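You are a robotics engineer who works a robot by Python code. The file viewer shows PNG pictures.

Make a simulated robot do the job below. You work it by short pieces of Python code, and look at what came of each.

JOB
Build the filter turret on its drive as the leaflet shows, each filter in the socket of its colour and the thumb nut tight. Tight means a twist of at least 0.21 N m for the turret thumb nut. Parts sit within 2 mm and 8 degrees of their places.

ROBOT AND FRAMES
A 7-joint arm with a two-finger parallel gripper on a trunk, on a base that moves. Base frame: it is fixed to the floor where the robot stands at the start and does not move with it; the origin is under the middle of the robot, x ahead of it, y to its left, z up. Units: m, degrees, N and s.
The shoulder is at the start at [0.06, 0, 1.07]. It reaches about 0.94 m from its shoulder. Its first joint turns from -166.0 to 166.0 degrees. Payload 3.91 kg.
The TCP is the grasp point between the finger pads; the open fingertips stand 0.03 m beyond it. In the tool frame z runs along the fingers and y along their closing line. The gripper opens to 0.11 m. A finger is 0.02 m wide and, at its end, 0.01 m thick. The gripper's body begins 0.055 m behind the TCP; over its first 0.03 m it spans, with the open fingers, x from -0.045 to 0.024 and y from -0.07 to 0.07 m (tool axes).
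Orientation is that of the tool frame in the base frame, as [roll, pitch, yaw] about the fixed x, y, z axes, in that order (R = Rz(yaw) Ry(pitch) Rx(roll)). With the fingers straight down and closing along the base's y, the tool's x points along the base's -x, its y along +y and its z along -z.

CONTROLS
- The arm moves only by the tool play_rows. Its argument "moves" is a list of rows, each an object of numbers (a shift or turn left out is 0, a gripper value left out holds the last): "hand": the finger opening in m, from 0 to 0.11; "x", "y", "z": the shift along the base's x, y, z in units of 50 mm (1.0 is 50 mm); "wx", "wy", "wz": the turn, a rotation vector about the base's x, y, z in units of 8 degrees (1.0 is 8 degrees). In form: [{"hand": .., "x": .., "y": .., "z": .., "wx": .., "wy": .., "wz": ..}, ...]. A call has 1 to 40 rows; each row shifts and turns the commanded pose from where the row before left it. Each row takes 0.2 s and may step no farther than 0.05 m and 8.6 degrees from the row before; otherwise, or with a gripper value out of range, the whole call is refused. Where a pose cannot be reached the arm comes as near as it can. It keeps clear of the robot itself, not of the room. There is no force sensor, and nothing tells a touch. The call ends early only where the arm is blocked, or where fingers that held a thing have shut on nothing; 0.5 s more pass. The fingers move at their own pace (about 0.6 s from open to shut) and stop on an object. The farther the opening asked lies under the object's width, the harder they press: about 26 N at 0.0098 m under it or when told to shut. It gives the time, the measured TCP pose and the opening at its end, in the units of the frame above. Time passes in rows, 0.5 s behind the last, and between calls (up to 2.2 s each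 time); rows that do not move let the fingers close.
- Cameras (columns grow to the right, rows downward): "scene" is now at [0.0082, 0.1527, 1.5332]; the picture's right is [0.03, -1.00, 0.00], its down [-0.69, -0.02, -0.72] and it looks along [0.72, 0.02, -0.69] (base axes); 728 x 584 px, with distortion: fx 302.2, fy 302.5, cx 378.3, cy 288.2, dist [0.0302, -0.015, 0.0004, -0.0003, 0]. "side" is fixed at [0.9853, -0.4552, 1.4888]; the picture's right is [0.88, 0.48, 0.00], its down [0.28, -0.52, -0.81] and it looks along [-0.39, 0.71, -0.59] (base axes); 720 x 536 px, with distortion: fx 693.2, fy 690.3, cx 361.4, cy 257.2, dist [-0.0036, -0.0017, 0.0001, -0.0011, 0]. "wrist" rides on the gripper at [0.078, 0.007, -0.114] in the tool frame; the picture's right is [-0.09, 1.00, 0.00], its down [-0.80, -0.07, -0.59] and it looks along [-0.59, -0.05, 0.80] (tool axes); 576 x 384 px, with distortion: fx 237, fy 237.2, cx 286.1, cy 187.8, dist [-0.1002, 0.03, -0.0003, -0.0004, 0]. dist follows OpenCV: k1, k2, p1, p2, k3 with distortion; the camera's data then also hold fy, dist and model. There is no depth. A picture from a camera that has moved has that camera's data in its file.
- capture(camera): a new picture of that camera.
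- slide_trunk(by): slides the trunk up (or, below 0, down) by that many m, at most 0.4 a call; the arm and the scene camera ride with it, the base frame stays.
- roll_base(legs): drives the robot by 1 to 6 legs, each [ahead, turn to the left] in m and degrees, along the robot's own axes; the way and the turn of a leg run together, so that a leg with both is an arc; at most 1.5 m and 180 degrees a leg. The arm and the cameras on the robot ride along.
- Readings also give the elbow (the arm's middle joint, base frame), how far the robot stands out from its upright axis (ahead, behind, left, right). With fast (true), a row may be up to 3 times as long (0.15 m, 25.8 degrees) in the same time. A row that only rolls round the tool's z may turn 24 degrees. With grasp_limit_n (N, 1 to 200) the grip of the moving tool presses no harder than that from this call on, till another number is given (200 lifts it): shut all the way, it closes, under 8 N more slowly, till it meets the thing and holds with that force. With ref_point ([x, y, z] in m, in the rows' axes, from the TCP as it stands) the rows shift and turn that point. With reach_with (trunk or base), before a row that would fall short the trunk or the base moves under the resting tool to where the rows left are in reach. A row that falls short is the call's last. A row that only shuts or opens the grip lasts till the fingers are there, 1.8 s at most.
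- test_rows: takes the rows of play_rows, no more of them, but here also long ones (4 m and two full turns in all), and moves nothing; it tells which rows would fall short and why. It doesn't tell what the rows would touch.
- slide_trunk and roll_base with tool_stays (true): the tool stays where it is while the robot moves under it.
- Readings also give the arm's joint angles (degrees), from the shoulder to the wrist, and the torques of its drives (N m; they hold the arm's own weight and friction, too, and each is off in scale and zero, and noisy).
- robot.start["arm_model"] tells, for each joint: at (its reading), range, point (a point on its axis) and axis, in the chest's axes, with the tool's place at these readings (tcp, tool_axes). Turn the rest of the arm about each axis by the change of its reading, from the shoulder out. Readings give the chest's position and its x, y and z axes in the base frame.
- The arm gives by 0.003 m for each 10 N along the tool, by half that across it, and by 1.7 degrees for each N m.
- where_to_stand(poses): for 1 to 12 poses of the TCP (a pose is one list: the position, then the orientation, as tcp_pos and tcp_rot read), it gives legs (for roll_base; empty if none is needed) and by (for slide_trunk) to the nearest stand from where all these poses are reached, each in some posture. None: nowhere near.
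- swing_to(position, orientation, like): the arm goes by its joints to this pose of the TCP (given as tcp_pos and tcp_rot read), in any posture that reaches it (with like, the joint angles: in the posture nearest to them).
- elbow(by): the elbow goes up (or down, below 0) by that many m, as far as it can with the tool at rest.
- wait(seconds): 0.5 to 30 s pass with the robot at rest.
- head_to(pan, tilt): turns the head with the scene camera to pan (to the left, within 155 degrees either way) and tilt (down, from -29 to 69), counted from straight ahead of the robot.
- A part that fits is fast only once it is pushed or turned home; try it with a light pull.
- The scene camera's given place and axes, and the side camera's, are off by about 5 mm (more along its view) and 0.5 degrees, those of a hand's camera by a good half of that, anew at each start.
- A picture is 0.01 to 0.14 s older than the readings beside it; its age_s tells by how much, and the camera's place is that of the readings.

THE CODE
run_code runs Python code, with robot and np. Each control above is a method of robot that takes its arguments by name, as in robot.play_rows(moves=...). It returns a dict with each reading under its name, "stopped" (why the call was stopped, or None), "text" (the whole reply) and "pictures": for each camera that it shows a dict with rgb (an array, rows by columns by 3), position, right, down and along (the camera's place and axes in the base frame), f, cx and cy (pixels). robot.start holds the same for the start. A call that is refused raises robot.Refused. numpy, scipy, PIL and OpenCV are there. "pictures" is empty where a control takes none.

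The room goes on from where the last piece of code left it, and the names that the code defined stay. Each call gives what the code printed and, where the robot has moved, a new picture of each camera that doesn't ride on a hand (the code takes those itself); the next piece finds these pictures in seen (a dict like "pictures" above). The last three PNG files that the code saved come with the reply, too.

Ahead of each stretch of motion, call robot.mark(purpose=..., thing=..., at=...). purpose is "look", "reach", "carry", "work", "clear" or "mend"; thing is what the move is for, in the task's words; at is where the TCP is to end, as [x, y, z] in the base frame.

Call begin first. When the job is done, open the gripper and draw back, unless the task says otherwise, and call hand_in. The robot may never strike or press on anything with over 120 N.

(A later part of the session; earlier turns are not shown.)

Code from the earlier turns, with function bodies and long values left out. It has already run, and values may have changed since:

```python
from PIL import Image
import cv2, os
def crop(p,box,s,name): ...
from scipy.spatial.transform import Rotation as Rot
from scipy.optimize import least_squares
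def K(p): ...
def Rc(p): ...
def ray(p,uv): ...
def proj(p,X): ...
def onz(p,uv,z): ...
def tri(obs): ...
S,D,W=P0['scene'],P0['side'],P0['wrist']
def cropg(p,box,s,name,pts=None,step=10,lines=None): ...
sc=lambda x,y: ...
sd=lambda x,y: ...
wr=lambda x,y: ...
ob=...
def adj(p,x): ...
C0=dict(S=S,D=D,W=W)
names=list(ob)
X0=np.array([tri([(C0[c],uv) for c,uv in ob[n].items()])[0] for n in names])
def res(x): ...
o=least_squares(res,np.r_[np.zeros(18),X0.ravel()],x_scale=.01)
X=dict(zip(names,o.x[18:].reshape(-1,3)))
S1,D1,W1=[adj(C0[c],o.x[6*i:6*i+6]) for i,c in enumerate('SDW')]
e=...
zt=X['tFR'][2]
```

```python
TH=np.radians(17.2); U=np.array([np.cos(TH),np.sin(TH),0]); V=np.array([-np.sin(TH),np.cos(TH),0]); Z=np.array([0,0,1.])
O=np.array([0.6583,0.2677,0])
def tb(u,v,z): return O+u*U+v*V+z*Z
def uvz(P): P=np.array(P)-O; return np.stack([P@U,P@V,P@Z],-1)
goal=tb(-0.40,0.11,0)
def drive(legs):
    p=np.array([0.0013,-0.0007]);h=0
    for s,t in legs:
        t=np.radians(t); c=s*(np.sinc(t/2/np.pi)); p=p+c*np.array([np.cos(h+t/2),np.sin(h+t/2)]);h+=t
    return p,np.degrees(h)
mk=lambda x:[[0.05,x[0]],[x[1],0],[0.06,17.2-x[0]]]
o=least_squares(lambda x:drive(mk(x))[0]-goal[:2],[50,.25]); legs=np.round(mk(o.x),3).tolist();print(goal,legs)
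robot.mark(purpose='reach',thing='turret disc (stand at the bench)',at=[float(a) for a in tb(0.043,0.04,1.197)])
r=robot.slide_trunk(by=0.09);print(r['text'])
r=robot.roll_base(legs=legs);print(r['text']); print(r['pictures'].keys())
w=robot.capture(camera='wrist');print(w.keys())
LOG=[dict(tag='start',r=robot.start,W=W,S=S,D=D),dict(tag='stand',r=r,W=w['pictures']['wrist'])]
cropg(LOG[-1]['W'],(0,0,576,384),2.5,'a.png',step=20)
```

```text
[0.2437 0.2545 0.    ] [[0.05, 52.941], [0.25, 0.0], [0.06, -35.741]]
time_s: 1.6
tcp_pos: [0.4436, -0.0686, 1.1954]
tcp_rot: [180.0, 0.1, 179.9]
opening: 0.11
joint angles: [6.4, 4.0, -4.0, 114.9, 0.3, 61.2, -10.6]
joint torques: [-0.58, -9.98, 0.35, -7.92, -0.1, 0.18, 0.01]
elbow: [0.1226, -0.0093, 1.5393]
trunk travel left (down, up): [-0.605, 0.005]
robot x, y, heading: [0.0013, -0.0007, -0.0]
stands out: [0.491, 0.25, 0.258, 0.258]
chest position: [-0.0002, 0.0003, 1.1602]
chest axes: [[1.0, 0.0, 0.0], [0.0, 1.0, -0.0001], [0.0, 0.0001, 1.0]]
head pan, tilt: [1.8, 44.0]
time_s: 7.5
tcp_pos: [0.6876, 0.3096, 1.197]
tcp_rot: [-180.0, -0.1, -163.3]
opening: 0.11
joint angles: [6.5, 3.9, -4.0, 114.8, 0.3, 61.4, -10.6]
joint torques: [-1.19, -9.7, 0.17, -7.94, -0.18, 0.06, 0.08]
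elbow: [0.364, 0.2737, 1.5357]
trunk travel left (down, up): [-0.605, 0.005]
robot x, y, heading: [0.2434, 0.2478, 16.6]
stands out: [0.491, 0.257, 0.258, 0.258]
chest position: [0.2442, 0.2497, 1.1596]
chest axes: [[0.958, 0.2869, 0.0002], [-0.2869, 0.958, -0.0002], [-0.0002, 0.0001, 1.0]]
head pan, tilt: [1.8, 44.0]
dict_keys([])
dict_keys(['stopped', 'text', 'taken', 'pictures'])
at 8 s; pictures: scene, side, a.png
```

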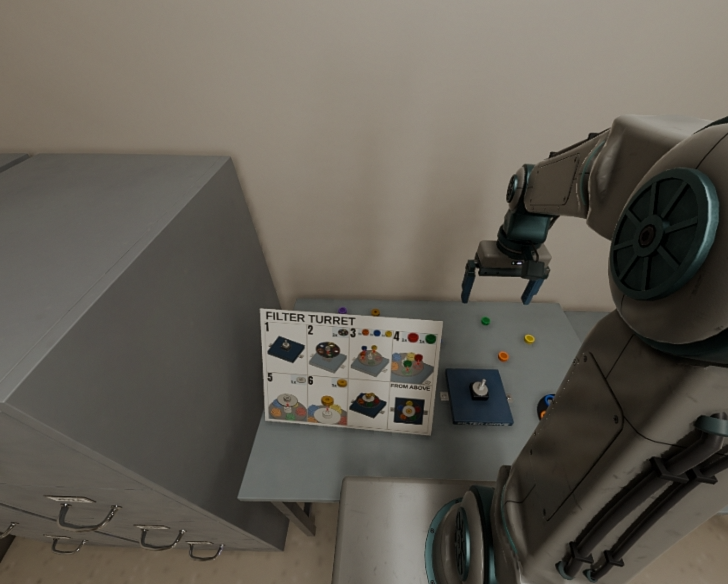

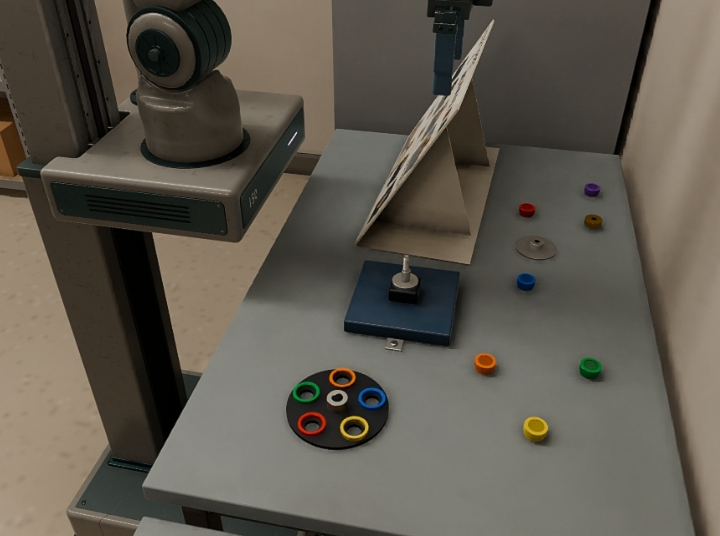

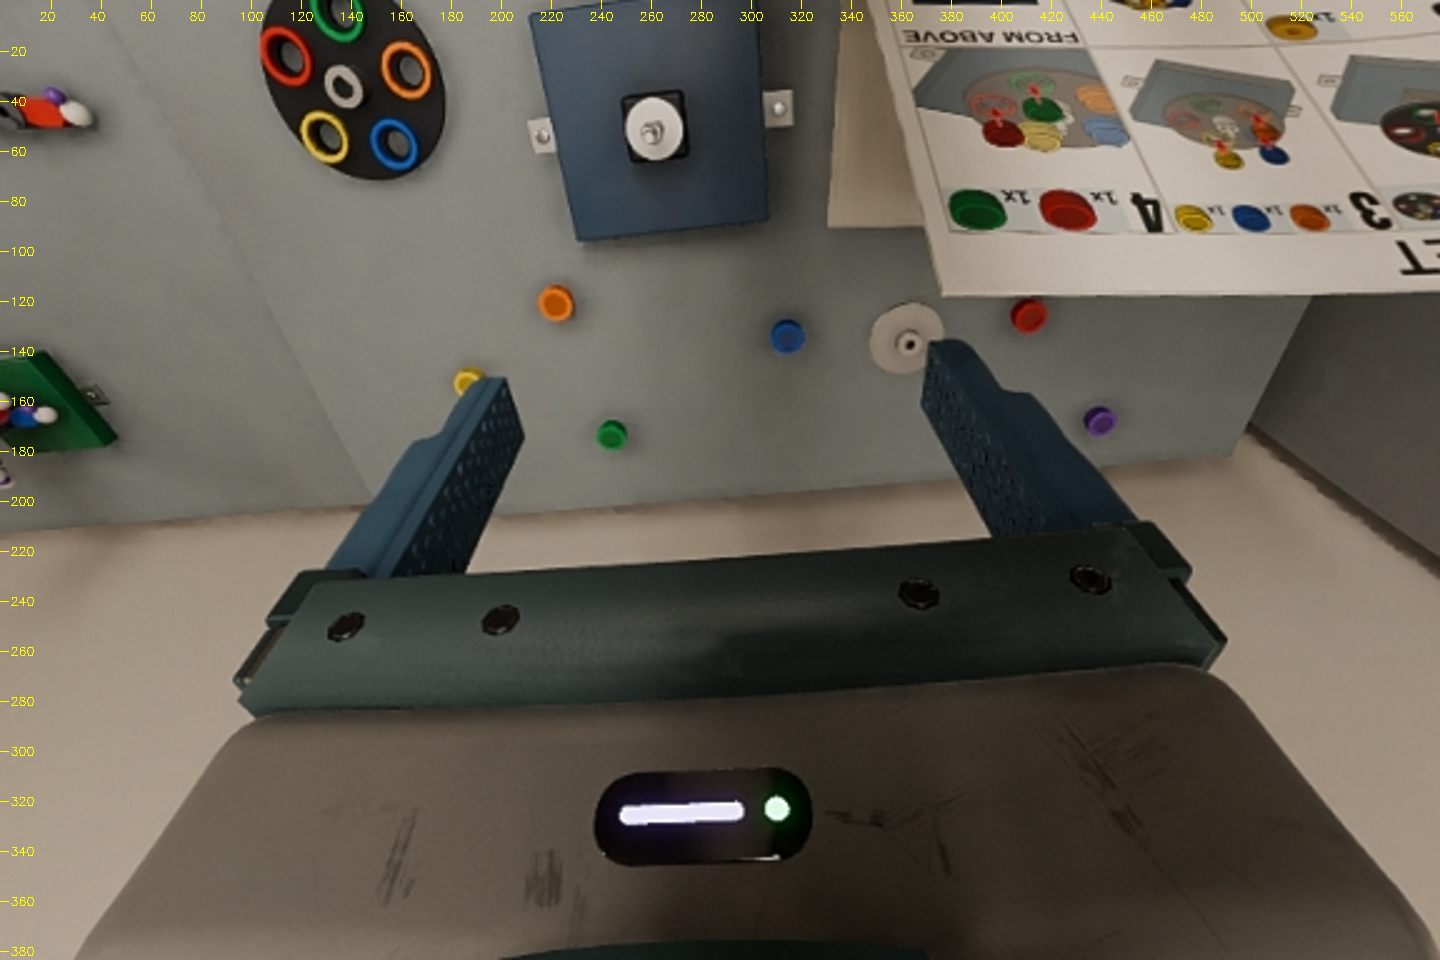

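```python
LOG[-1]['S']=seen['scene'];LOG[-1]['D']=seen['side']
W2=LOG[-1]['W'];S2=seen['scene']
print({a:b for a,b in W2.items() if a!='rgb'})
def RT(r): return Rot.from_euler('xyz',r['tcp_rot'],degrees=True).as_matrix(),np.array(r['tcp_pos'])
for L in LOG:
    R,t=RT(L['r']);print(R.T@(L['W']['position']-t)); print(R.T@Rc(L['W']))
for n in ['shaft','flange','hub','sy','so','blue','orange','green','ret','lTR','lbackR','bBL','bBR']: print(n,proj(W2,X[n]),(proj(W2,X[n])+.5)*2.5)
im=cropg(W2,(350,0,576,125),6,None,step=0);Image.fromarray(im[::-1,::-1]).save('a.png')
src=np.float32([[260,308.5],[443,320.5],[431,435],[265,419]]);H=cv2.getPerspectiveTransform(src,np.float32([[0,0],[1400,0],[1400,1000],[0,1000]]))
Image.fromarray(cv2.warpPerspective(S2['rgb'],H,(1400,1000),flags=cv2.INTER_CUBIC)).save('b.png')
cropg(W2,(95,0,325,100),6,'c.png')
```

```text
{'position': array([0.6082, 0.2945, 1.3092]), 'right': array([-0.202 ,  0.9794, -0.0006]), 'down': array([0.7876, 0.1628, 0.5943]), 'along': array([ 0.5821,  0.1195, -0.8042]), 'f': 237.0, 'cx': 286.1, 'cy': 187.8, 'fy': 237.2, 'dist': array([-0.1002,  0.03  , -0.0003, -0.0004,  0.    ]), 'model': 'radial', 'age_s': 0.039}
[ 0.0798  0.0063 -0.1121]
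[[-0.0865 -0.8021 -0.5909]
 [ 0.9962 -0.0694 -0.0517]
 [ 0.0004 -0.5931  0.8051]]
[ 0.0806  0.0084 -0.1121]
[[-0.088  -0.8001 -0.5933]
 [ 0.9961 -0.0704 -0.0528]
 [ 0.0005 -0.5957  0.8032]]
shaft [262.0771  53.8331] [656.4428 135.8328]
flange [264.2614  50.9406] [661.9035 128.6015]
hub [139.5048  34.2964] [350.0121  86.991 ]
sy [132.0327  54.3823] [331.3317 137.2057]
so [165.0901  27.59  ] [413.9752  70.2251]
blue [316.8601 134.9284] [793.4002 338.571 ]
orange [224.3998 121.2092] [562.2495 304.2731]
green [245.8183 174.6875] [615.7958 437.9686]
ret [366.2382 137.7197] [916.8454 345.5491]
lTR [380.2513 117.7321] [951.8782 295.5802]
lbackR [333.956   90.6999] [836.14   227.9998]
bBL [309.3121  88.0236] [774.5302 221.309 ]
bBR [233.0444  95.7092] [583.8609 240.523 ]
at 8 s; pictures: a.png, b.png, c.png
```

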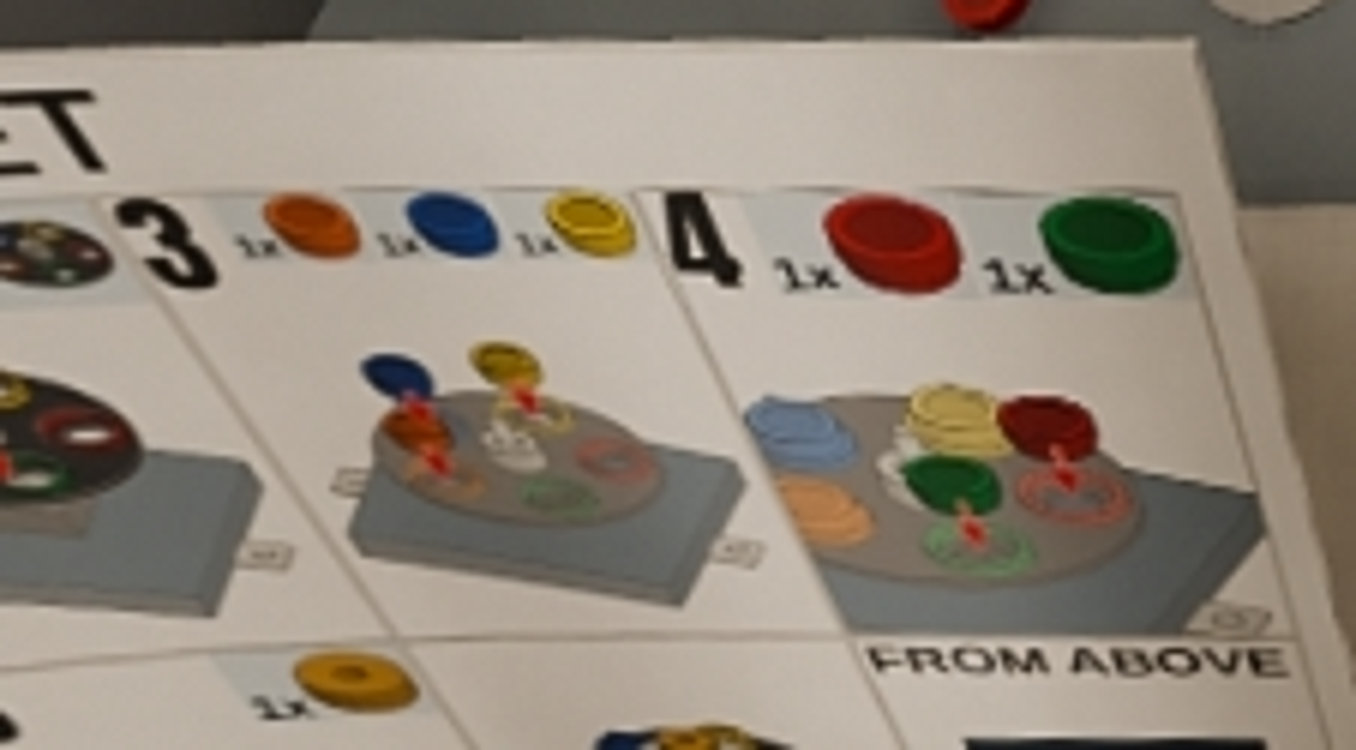

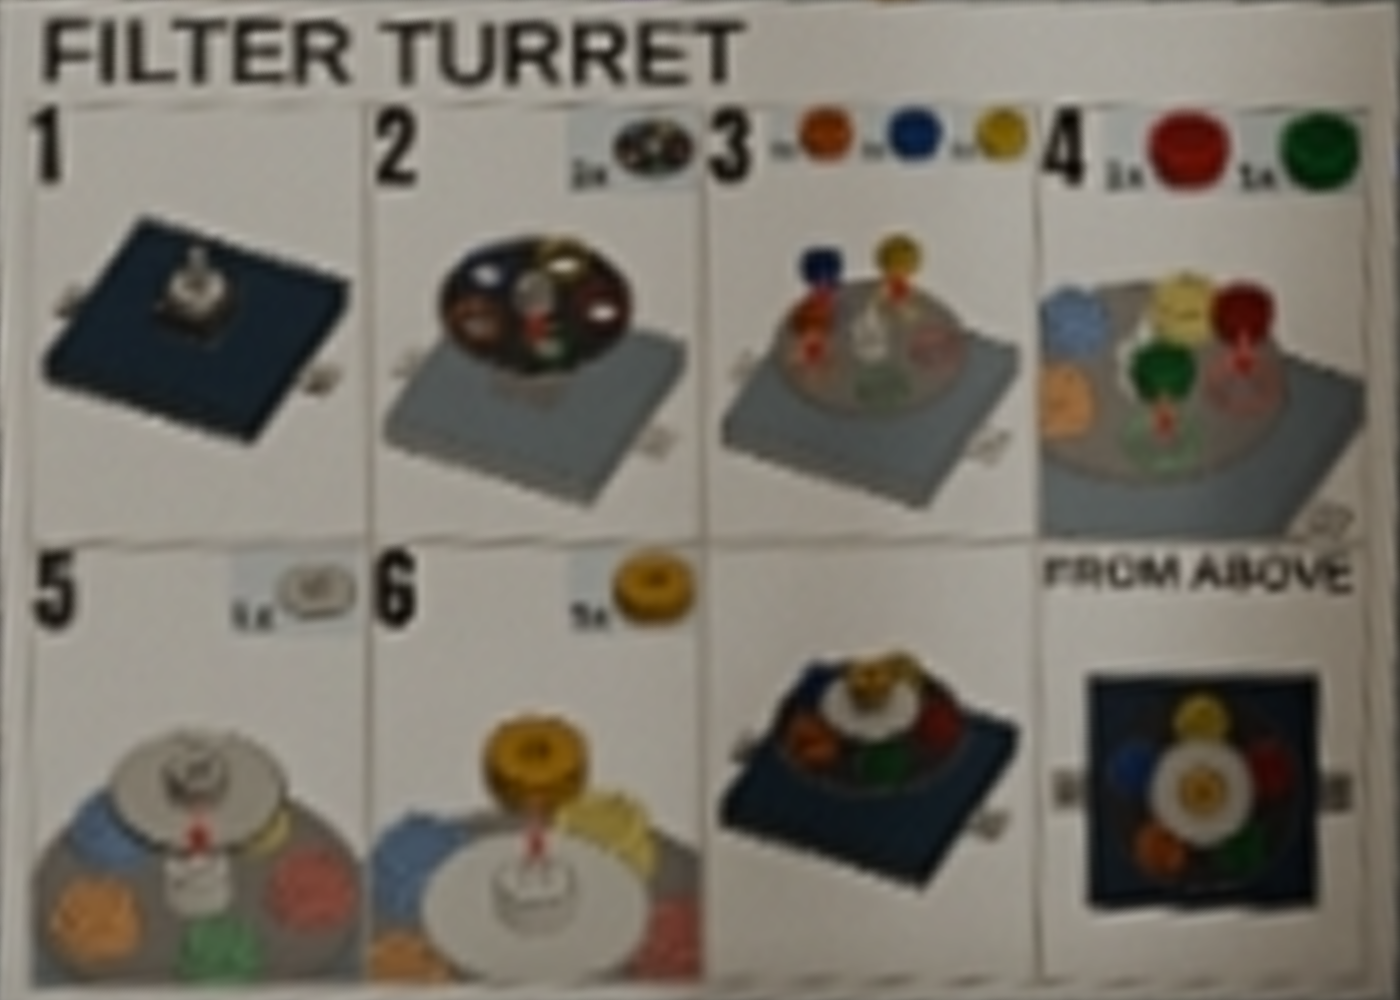

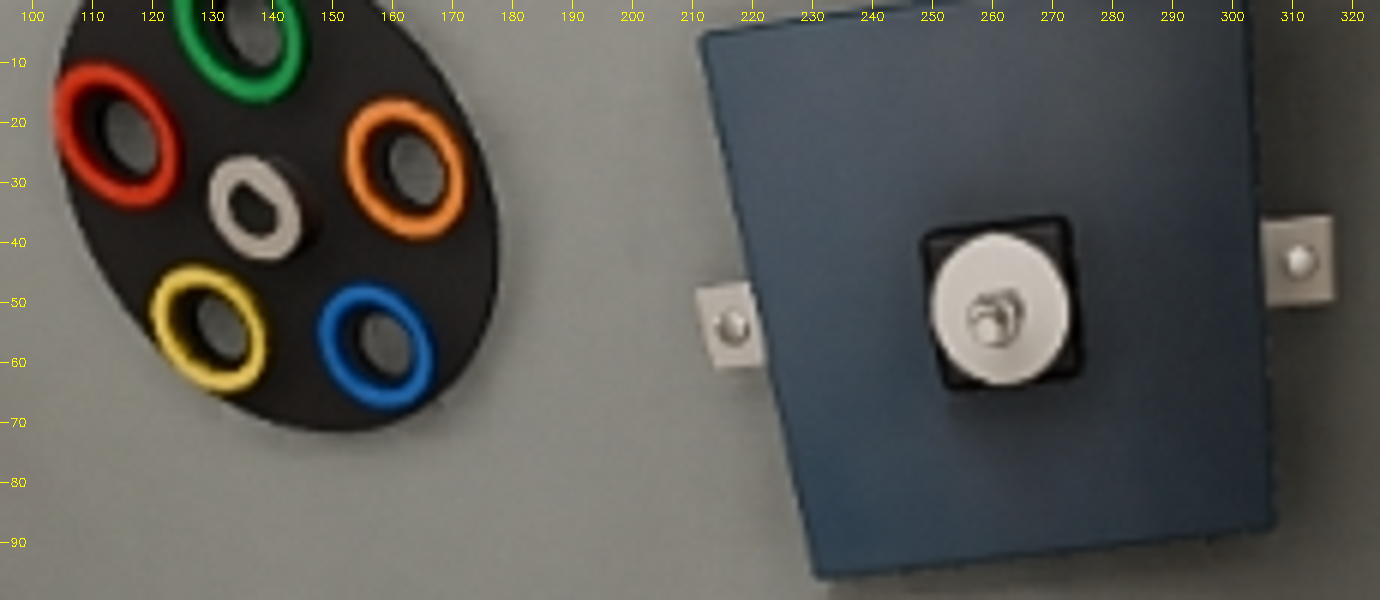

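```python
def Rpsi(psi):
    a=np.radians(psi)+TH; x=np.array([np.cos(a),np.sin(a),0]); z=-Z; return np.stack([x,np.cross(z,x),z],1)
def psi_of(R): return (np.degrees(np.arctan2(R[1,0],R[0,0])-TH))%360
R_,t_=RT(LOG[-1]['r'])
CMD=dict(p=uvz(t_),psi=psi_of(R_),hand=0.11)
print(CMD)
def plan(wps,vmax=0.04,wmax=7.8,blend=0.04,nmin=2,ease=True):
    # wps: list of (u,v,z,psi,hand) in the table frame; returns sampled states on a rounded path
    A=np.array([list(CMD['p'])+[CMD['psi'],CMD['hand']]]+[list(w) for w in wps],float)
    pts=[A[0]]
    for i in range(1,len(A)-1):
        l0=np.linalg.norm(A[i,:3]-A[i-1,:3]);l1=np.linalg.norm(A[i+1,:3]-A[i,:3])
        a=A[i]+(A[i-1]-A[i])*min(.5,blend/max(l0,1e-6));b=A[i]+(A[i+1]-A[i])*min(.5,blend/max(l1,1e-6))
        for s in np.linspace(0,1,15): pts.append((1-s)**2*a+2*s*(1-s)*A[i]+s*s*b)
    pts.append(A[-1]);pts=np.array(pts);d=np.diff(pts,axis=0)
    c=np.r_[0,np.cumsum(np.maximum(np.linalg.norm(d[:,:3],axis=1)/vmax,np.abs(d[:,3])/wmax)+1e-9)]
    n=nmin
    while True:
        w=np.minimum(1,np.minimum(np.arange(1,n+1)/2.5,np.arange(n,0,-1)/3.)) if ease else np.ones(n)
        if w.sum()>=c[-1]-1e-6:break
        n+=1
    s=np.r_[0,np.cumsum(w)]/w.sum()*c[-1]
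    return np.stack([np.interp(s,c,pts[:,k]) for k in range(5)],1)
def torows(St):
    rows=[]
    for a,b in zip(St[:-1],St[1:]):
        d=b-a;dp=(d[0]*U+d[1]*V+d[2]*Z)/.05
        row=dict(x=float(dp[0]),y=float(dp[1]),z=float(dp[2]),wz=float(d[3]/8))
        if abs(d[4])>1e-7: row['hand']=float(np.clip(b[4],0,.11))
        rows.append(row)
    return rows
HIST=[]
def show(r):
    R,t=RT(r); tilt=np.degrees([R[:,2]@U,R[:,2]@V])
    print('t',r['time_s'],'stop',r['stopped'],'| cmd',np.round(CMD['p']*1e3,1),round(CMD['psi'],1),'| meas-cmd',np.round((uvz(t)-CMD['p'])*1e3,1),'psi',round(psi_of(R),2),'tilt',np.round(tilt,2),'open',r['opening'])
    print('   q',r['joint angles'],'tau',r['joint torques'],'trunk',r['trunk travel left (down, up)'][1],'elbow',np.round(uvz(r['elbow']),3))
def play(St,**kw):
    global LAST
    r=robot.play_rows(moves=torows(St),**kw)
    CMD.update(p=St[-1,:3].copy(),psi=St[-1,3],hand=St[-1,4]);LAST=r
    HIST.append((dict(CMD),{k:v for k,v in r.items() if k!='pictures'}));show(r)
    if r['stopped']: print(r['text']); raise RuntimeError('stopped')
    return r
def go(wps,vmax=0.04,wmax=7.8,blend=0.04,nmin=2,ease=True,**kw): return play(plan(wps,vmax,wmax,blend,nmin,ease),**kw)
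def snap(tag):
    L=dict(tag=tag,r=LAST,cmd=dict(CMD))
    for k,c in [('W','wrist'),('D','side'),('S','scene')]: L[k]=robot.capture(camera=c)['pictures'][c]
    LOG.append(L);R,t=RT(LAST)
    print('snap',len(LOG)-1,tag,'cam in tool',np.round(R.T@(L['W']['position']-t)*1e3,1),'cam in cmd',np.round(Rpsi(CMD['psi']).T@(L['W']['position']-tb(*CMD['p']))*1e3,1))
    return L
def mark(purpose,thing,p): robot.mark(purpose=purpose,thing=thing,at=[round(float(a),4) for a in tb(*p[:3])])
hub=uvz(X['hub']);print(hub)
full=plan([(0.015,-0.025,0.98,170,0.06),(hub[0],hub[1],0.91,131,0.04),(hub[0],hub[1],0.86,131,0.04)])
print(robot.test_rows(moves=torows(full))['text'])
mark('reach','turret disc',(hub[0],hub[1],0.86))
r=go([(0.015,-0.025,0.98,170,0.07)]);print(r['pictures'].keys())
L=snap('shaft')
cropg(L['W'],(0,0,576,384),2.5,'a.png',step=20)
c=proj(L['W'],X['flange']);cropg(L['W'],(c[0]-40,c[1]-35,c[0]+40,c[1]+45),12,'b.png')
```

```text
{'p': array([0.0404, 0.0314, 1.197 ]), 'psi': np.float64(179.49999999999997), 'hand': 0.11}
[-0.0503 -0.2158  0.8394]
every row is in reach
t 9.6 stop None | cmd [ 15. -25. 980.] 170.0 | meas-cmd [ 0.3  0.4 -2.3] psi 170.3 tilt [-0.31 -0.05] open 0.0718
   q [14.0, 26.0, -6.0, 129.6, 5.8, 24.8, -15.4] tau [-1.52, -13.84, -0.26, -4.88, -0.15, 0.15, 0.06] trunk 0.005 elbow [-0.148  0.051  1.485]
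dict_keys([])
snap 2 shaft cam in tool [  79.4    9.3 -112.5] cam in cmd [  78.7    9.5 -110.6]
at 10 s; pictures: scene, side, a.png, b.png
```

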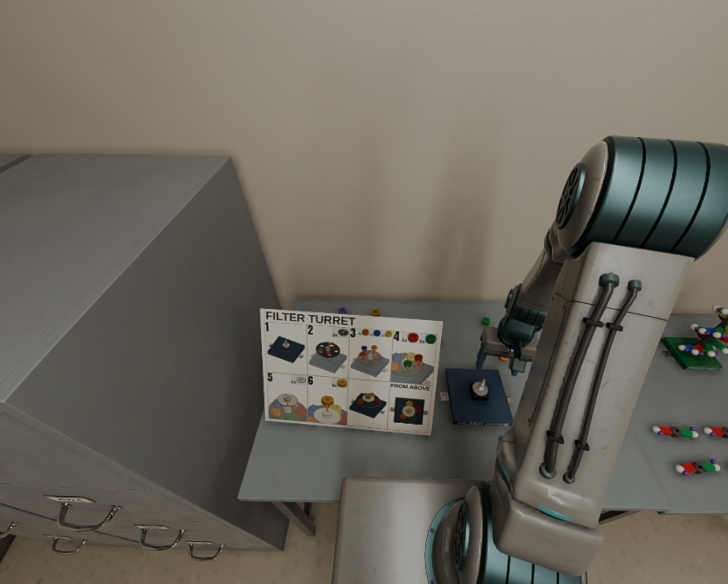

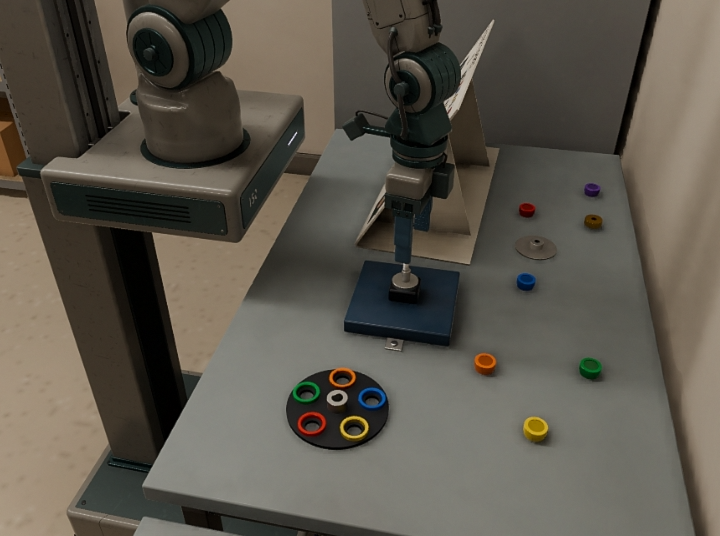

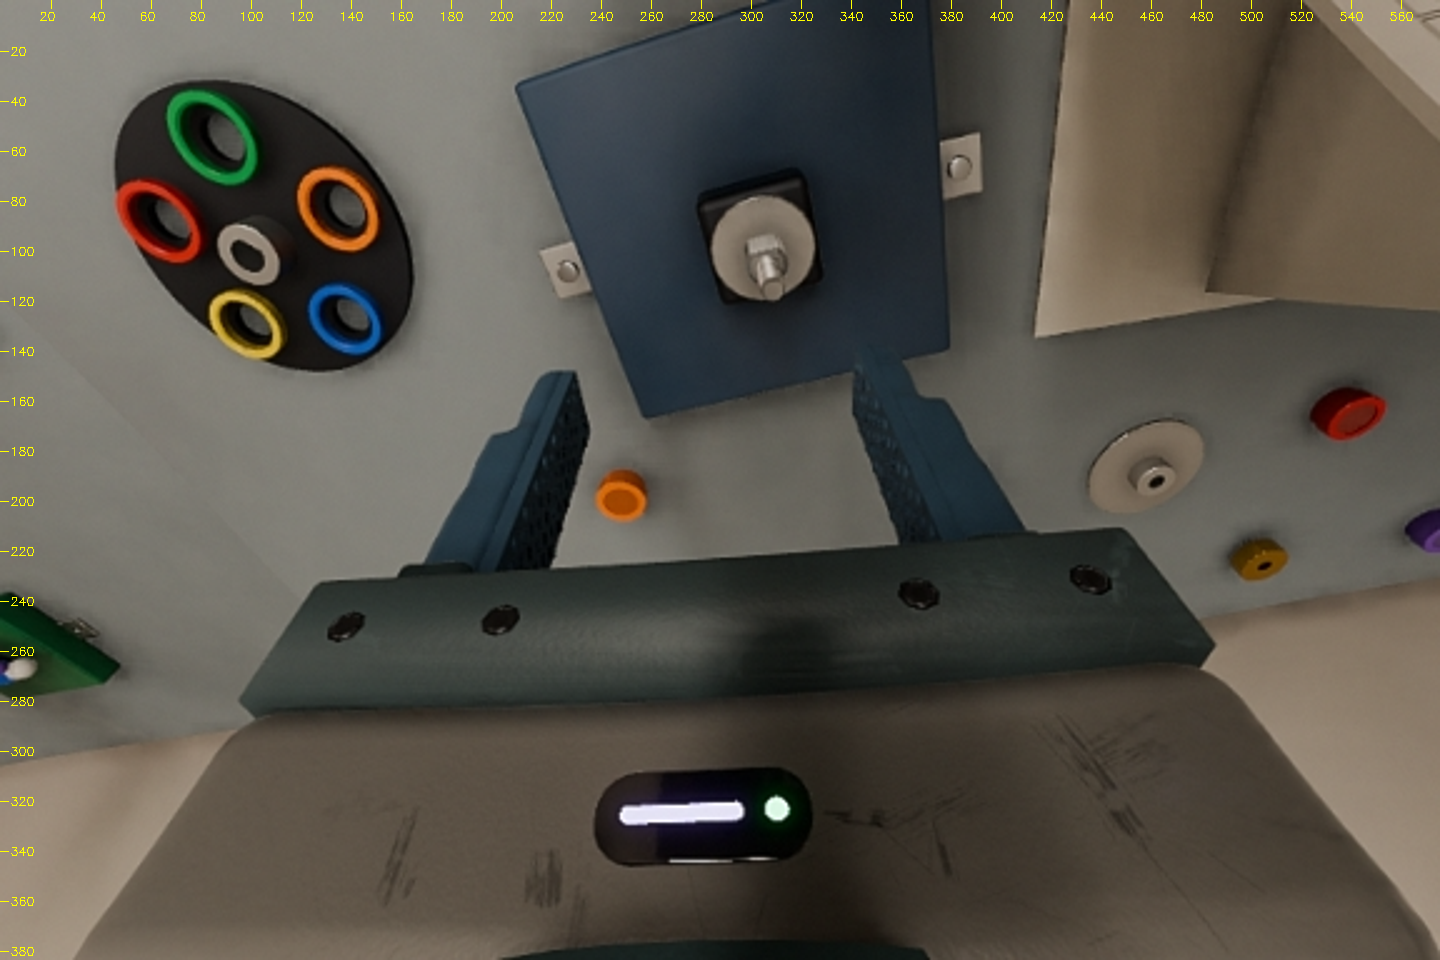

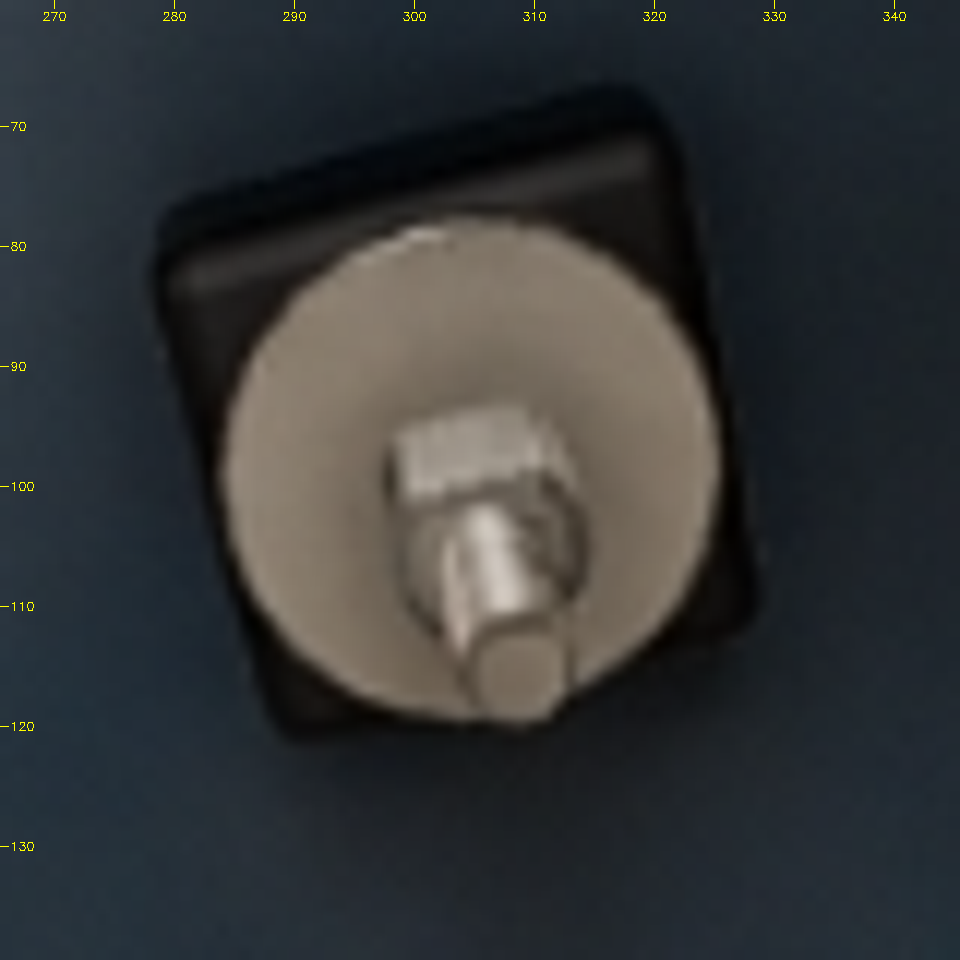

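```python
r=go([(hub[0],hub[1],0.965,138,0.045),(hub[0],hub[1],0.89,131,0.040)],blend=0.06)
L=snap('predisc')
cropg(L['W'],(0,0,576,384),2.5,'a.png',step=20)
cropg(L['W'],(190,30,390,230),6,'b.png')
cropg(L['D'],(230,180,430,460),4,'c.png')
```

```text
t 12.0 stop None | cmd [ -50.3 -215.8  890. ] 131.0 | meas-cmd [ 1.4  1.7 -0.4] psi 131.1 tilt [-0.23 -0.2 ] open 0.0396
   q [38.8, 43.1, -9.6, 118.8, 19.2, 19.5, -15.6] tau [-0.83, -17.98, -0.65, -3.68, -0.12, 0.01, -0.03] trunk 0.005 elbow [-0.124 -0.083  1.412]
snap 3 predisc cam in tool [  80.5    7.4 -112. ] cam in cmd [  80.9   10.  -111.6]
at 12 s; pictures: scene, side, a.png, b.png, c.png
```

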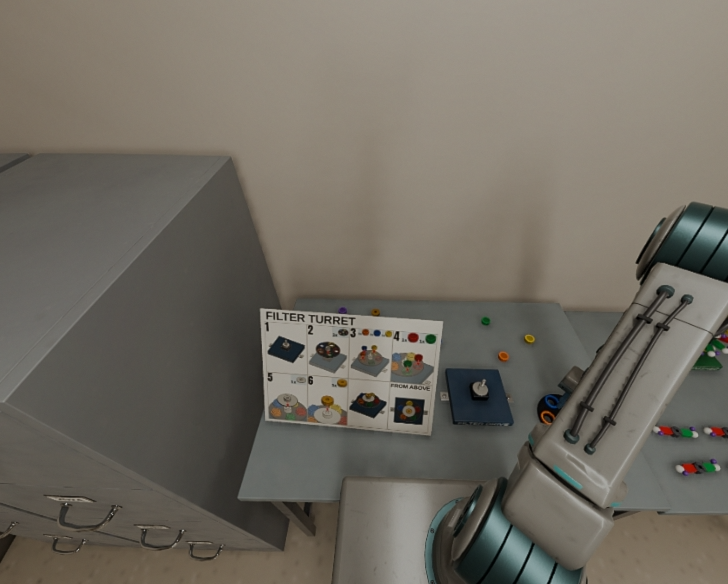

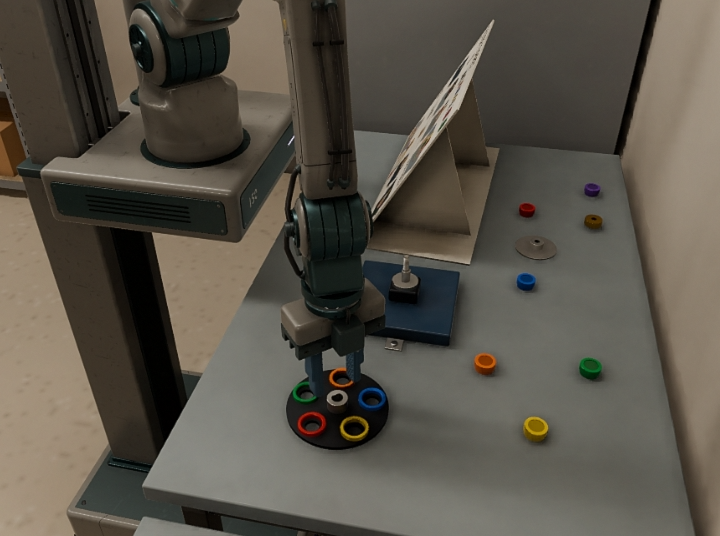

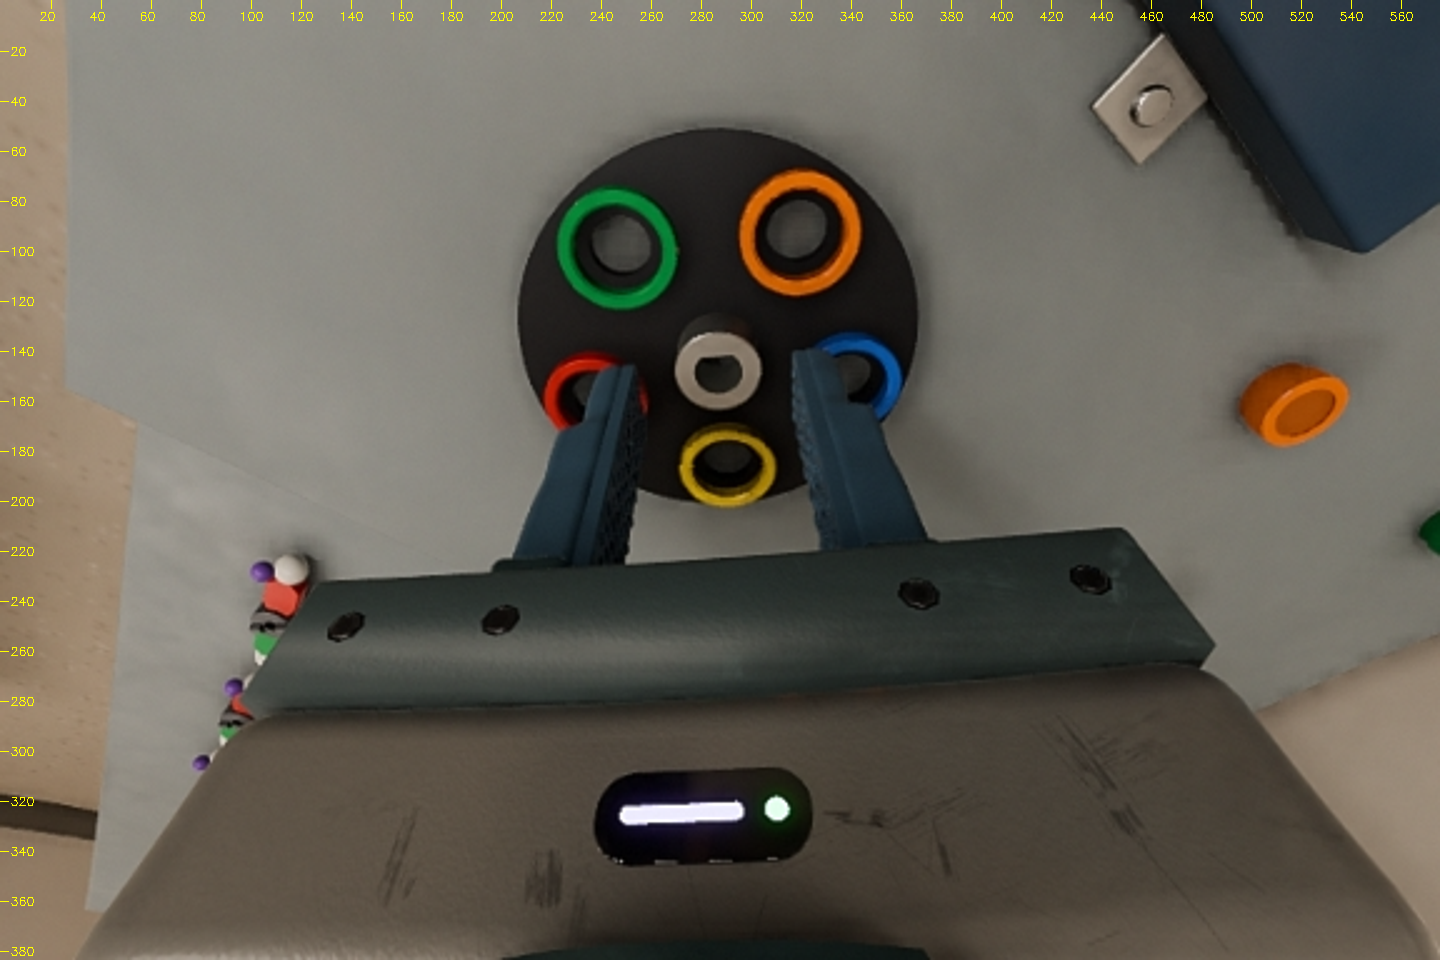

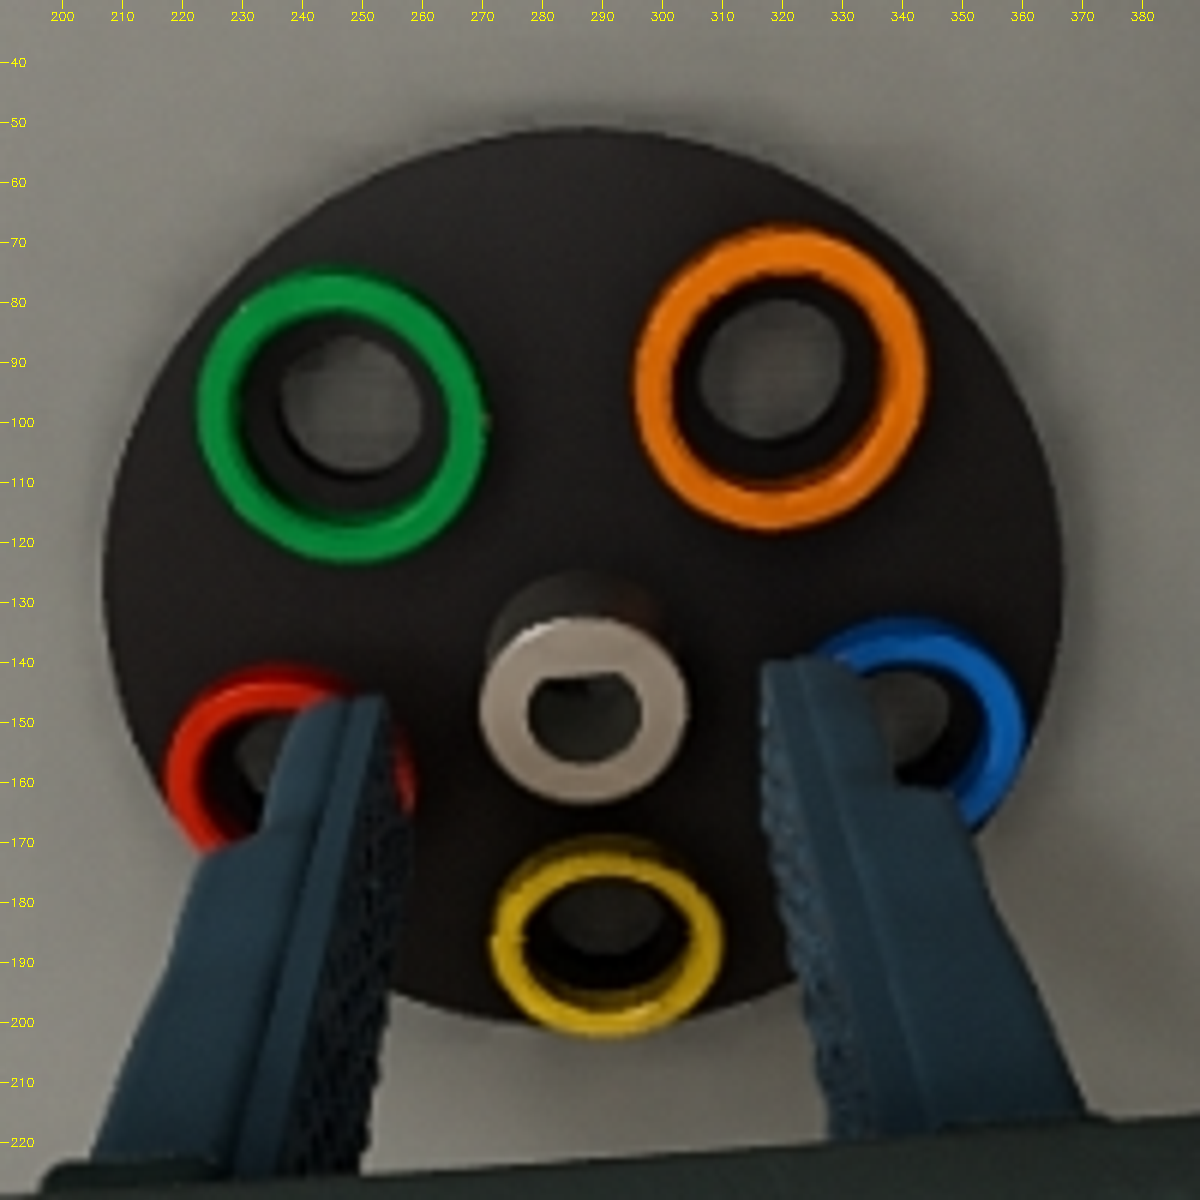

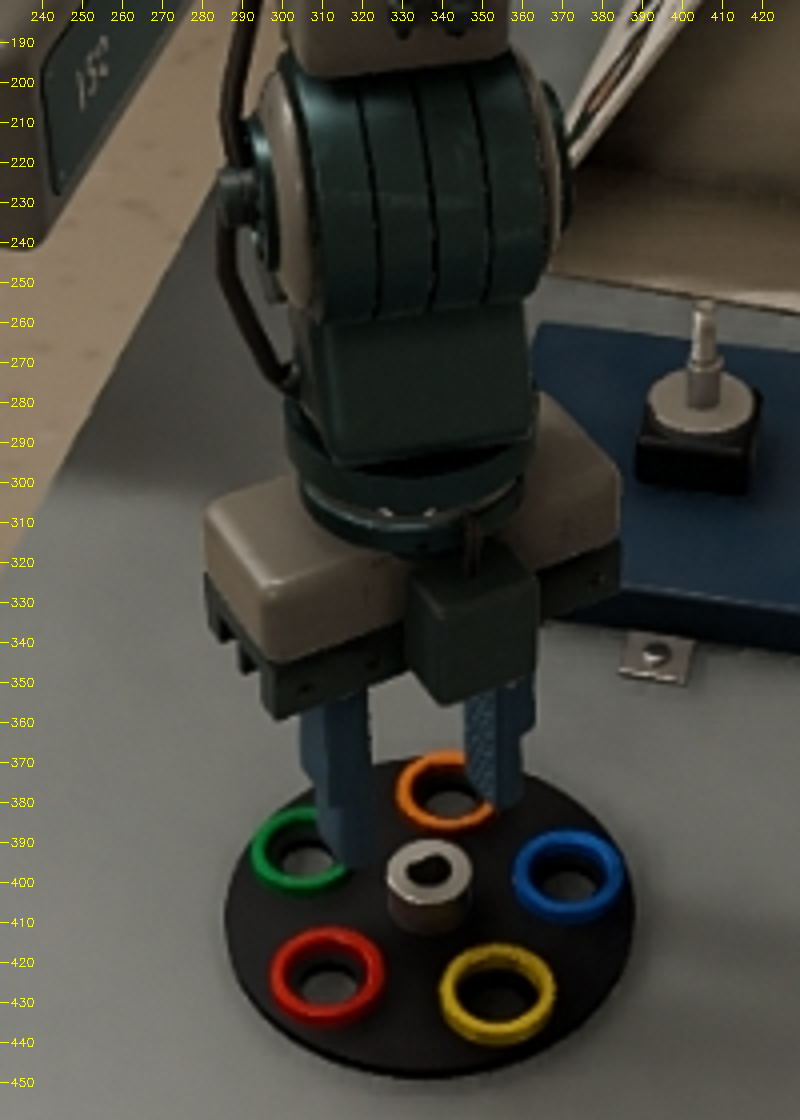

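```python
from scipy.ndimage import map_coordinates, gaussian_filter1d
def feat(p,kind):
    a=p['rgb'].astype(float)
    if kind=='V': return a.max(2)
    if kind=='Y': return a@[.299,.587,.114]
    if kind=='C': return a.max(2)-a.min(2)
    if kind=='RB': return a[...,0]-a[...,2]
def edges(p,C,r,sign,kind='V',win=.002,arc=None,n=90,minc=8):
    F=feat(p,kind); H,Wd=F.shape
    v=p['position']-C; a0=np.arctan2(v[1],v[0])
    ang=np.linspace(-180,180,n,endpoint=False)
    if arc is not None: ang=ang[arc(ang)]
    out=[];s=np.linspace(-win,win,61)
    for a in np.radians(ang)+a0:
        e=np.array([np.cos(a),np.sin(a),0]);uv=proj(p,C+np.outer(r+s,e))
        if uv.min()<1 or uv[:,0].max()>Wd-2 or uv[:,1].max()>H-2: continue
        f=map_coordinates(F,[uv[:,1],uv[:,0]],order=1); px=np.linalg.norm(uv[-1]-uv[0])/60
        g=gaussian_filter1d(f,min(.6/px,15),order=1,mode='nearest')/px
        g=g*sign if sign else abs(g)
        k=g.argmax()
        if k<3 or k>57 or g[k]<minc: continue
        out.append(uv[k])
    return np.array(out).reshape(-1,2)
def fitcirc(p,C,specs,kind='V',wins=(.003,.002,.0015),fixr=False,minc=8):
    # specs: list of (r,sign[,arc])
    C=np.array(C,float);rs=np.array([s[0] for s in specs],float)
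    mmpx=np.linalg.norm(C-p['position'])/p['f']
    for it,w in enumerate(wins):
        E=[edges(p,C,r,s[1],kind,max(w,1.8*mmpx),s[2] if len(s)>2 else None,minc=minc) for r,s in zip(rs,specs)]
        Pn=[onz(p,e,C[2]) if len(e)>1 else np.zeros((0,3)) for e in E]
        fr=fixr or it==0
        f=lambda x:np.concatenate([np.linalg.norm(P[:,:2]-x[:2],axis=1)-(rs[i] if fr else x[2+i]) for i,P in enumerate(Pn)])
        o=least_squares(f,np.r_[C[:2]] if fr else np.r_[C[:2],rs],loss='cauchy',f_scale=mmpx*(1 if it==0 else .3),x_scale=.001)
        C[:2]=o.x[:2]
        if not fr: rs=o.x[2:]
    e=f(o.x);inl=abs(e)<.7*mmpx
    return dict(C=C,r=rs,uv=proj(p,C),E=np.concatenate([e for e in E if len(e)>1])[inl],n=int(inl.sum()),rms=float(np.sqrt(np.mean(e[inl]**2))/mmpx))
def tile(ims,name,cols=4):
    h=max(i.shape[0] for i in ims);w=max(i.shape[1] for i in ims);rows=-(-len(ims)//cols)
    T=np.zeros((h*rows,w*cols,3),np.uint8)
    for k,i in enumerate(ims): T[k//cols*h:k//cols*h+i.shape[0],k%cols*w:k%cols*w+i.shape[1]]=i
    Image.fromarray(T).save(name)
def fitview(p,f,size=240,lab=''):
    c=f['uv'];h=int(np.abs(f['E']-c).max()*1.3+3);c=np.round(c)
    im=cropg(p,(c[0]-h,c[1]-h,c[0]+h,c[1]+h),size/(2*h),None,pts=np.r_[f['E'][::2],[f['uv']]],step=0)
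    cv2.putText(im,lab,(2,12),0,.45,(255,255,255),1);return im
RING=[(.0175,-1),(.0125,1)]
SPEC=dict(hub=[(.0125,-1)],sg=RING,so=RING,sb=RING,sy=RING,sr=RING,flange=[(.0195,-1)])
w25=lambda x,y:((x+.5)/2.5-.5,(y+.5)/2.5-.5)
seeds={('W',0):{n:ob[n]['W'] for n in SPEC},('D',0):{n:ob[n]['D'] for n in SPEC},
('W',1):dict(hub=w25(343,86),so=w25(406,70),sb=w25(394,144),sy=w25(324,137),sr=w25(286,56),flange=w25(654,128)),
('W',2):dict(hub=w25(248,254),sg=w25(212,137),so=w25(337,209),sb=w25(344,319),sy=w25(248,325),sr=w25(158,221),flange=w25(763,248)),
('W',3):dict(hub=w25(718,371),sg=w25(617,249),so=w25(800,233),sb=w25(848,383),sy=w25(728,468),sr=w25(595,400))}
OBS={};ims=[]
for (c,i),dd in seeds.items():
    p=LOG[i][c];OBS[c,i]={}
    for n,uv in dd.items():
        f=fitcirc(p,onz(p,uv,X[n][2]),SPEC[n]);OBS[c,i][n]=(f['uv'],.2 if f['n']>60 else .4)
        print(c,i,n,np.round(uvz(f['C'])*1e3,1),np.round(f['r']*1e3,2),f['n'],round(f['rms'],2));ims.append(fitview(p,f,200,f'{c}{i} {n}'))
tile(ims,'a.png',7)
tile([cropg(W2,(180,140,220,185),14,None,step=5),cropg(LOG[0]['W'],(355,128,395,173),14,None,step=5),cropg(LOG[0]['W'],(180,140,220,185),14,None,step=5),cropg(W2,(355,128,395,173),14,None,step=5)],'b.png',2)
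```

```text
W 0 hub [ -51.1 -217.4  839.4] [13.17] 90 0.12
W 0 sg [ -93.8 -207.4  830.1] [17.36 12.26] 180 0.25
W 0 so [ -54.8 -173.5  830. ] [17.48 11.91] 180 0.15
W 0 sb [ -11.3 -200.3  830. ] [17.43 11.65] 160 0.23
W 0 sy [ -23.1 -250.7  830. ] [17.82 11.86] 180 0.2
W 0 sr [ -74. -255.  830.] [17.6  11.63] 180 0.2
W 0 flange [ -1.1  -4.1 868.5] [18.84] 80 0.2
D 0 hub [ -49.8 -215.   839.4] [13.06] 90 0.13
D 0 sg [ -92.9 -204.8  830.1] [17.11 12.66] 165 0.21
D 0 so [ -53.4 -171.   830. ] [17.11 12.75] 180 0.2
D 0 sb [  -9.2 -198.1  830. ] [17.14 12.61] 178 0.2
D 0 sy [ -21.  -248.4  830. ] [17.11 12.89] 180 0.2
D 0 sr [ -72.9 -252.6  830. ] [17.09 12.78] 180 0.21
D 0 flange [  1.5  -0.3 868.5] [19.03] 80 0.21
W 1 hub [ -50.7 -220.5  839.4] [13.09] 90 0.1
W 1 so [ -54.5 -176.3  830. ] [17.32 12.78] 180 0.12
W 1 sb [ -10.2 -203.2  830. ] [17.35 12.66] 180 0.13
W 1 sy [ -22. -254.  830.] [17.35 12.62] 180 0.15
W 1 sr [ -73.8 -258.5  830. ] [17.25 12.64] 172 0.12
W 1 flange [  0.1  -5.1 868.5] [18.88] 90 0.08
W 2 hub [ -47.6 -217.7  839.4] [13.25] 90 0.1
W 2 sg [ -91.  -207.6  830.1] [17.13 12.98] 180 0.18
W 2 so [ -51.4 -173.4  830. ] [17.25 12.79] 180 0.19
W 2 sb [  -7.  -200.3  830. ] [17.29 12.73] 180 0.21
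W 2 sy [ -18.9 -251.3  830. ] [17.22 12.72] 180 0.17
W 2 sr [ -70.9 -255.8  830. ] [17.19 12.79] 170 0.2
W 2 flange [  3.7  -1.7 868.5] [19.03] 88 0.15
W 3 hub [ -47.4 -214.7  839.4] [13.05] 90 0.13
W 3 sg [ -90.7 -204.6  830.1] [17.12 12.96] 180 0.19
W 3 so [ -51.2 -170.5  830. ] [17.19 12.79] 180 0.2
W 3 sb [  -7.7 -198.3  830. ] [17.97 13.76] 79 0.27
W 3 sy [ -18.9 -247.9  830. ] [17.15 12.74] 167 0.26
W 3 sr [ -70.3 -252.5  830. ] [17.34 13.2 ] 80 0.27
at 12 s; pictures: a.png, b.png
```

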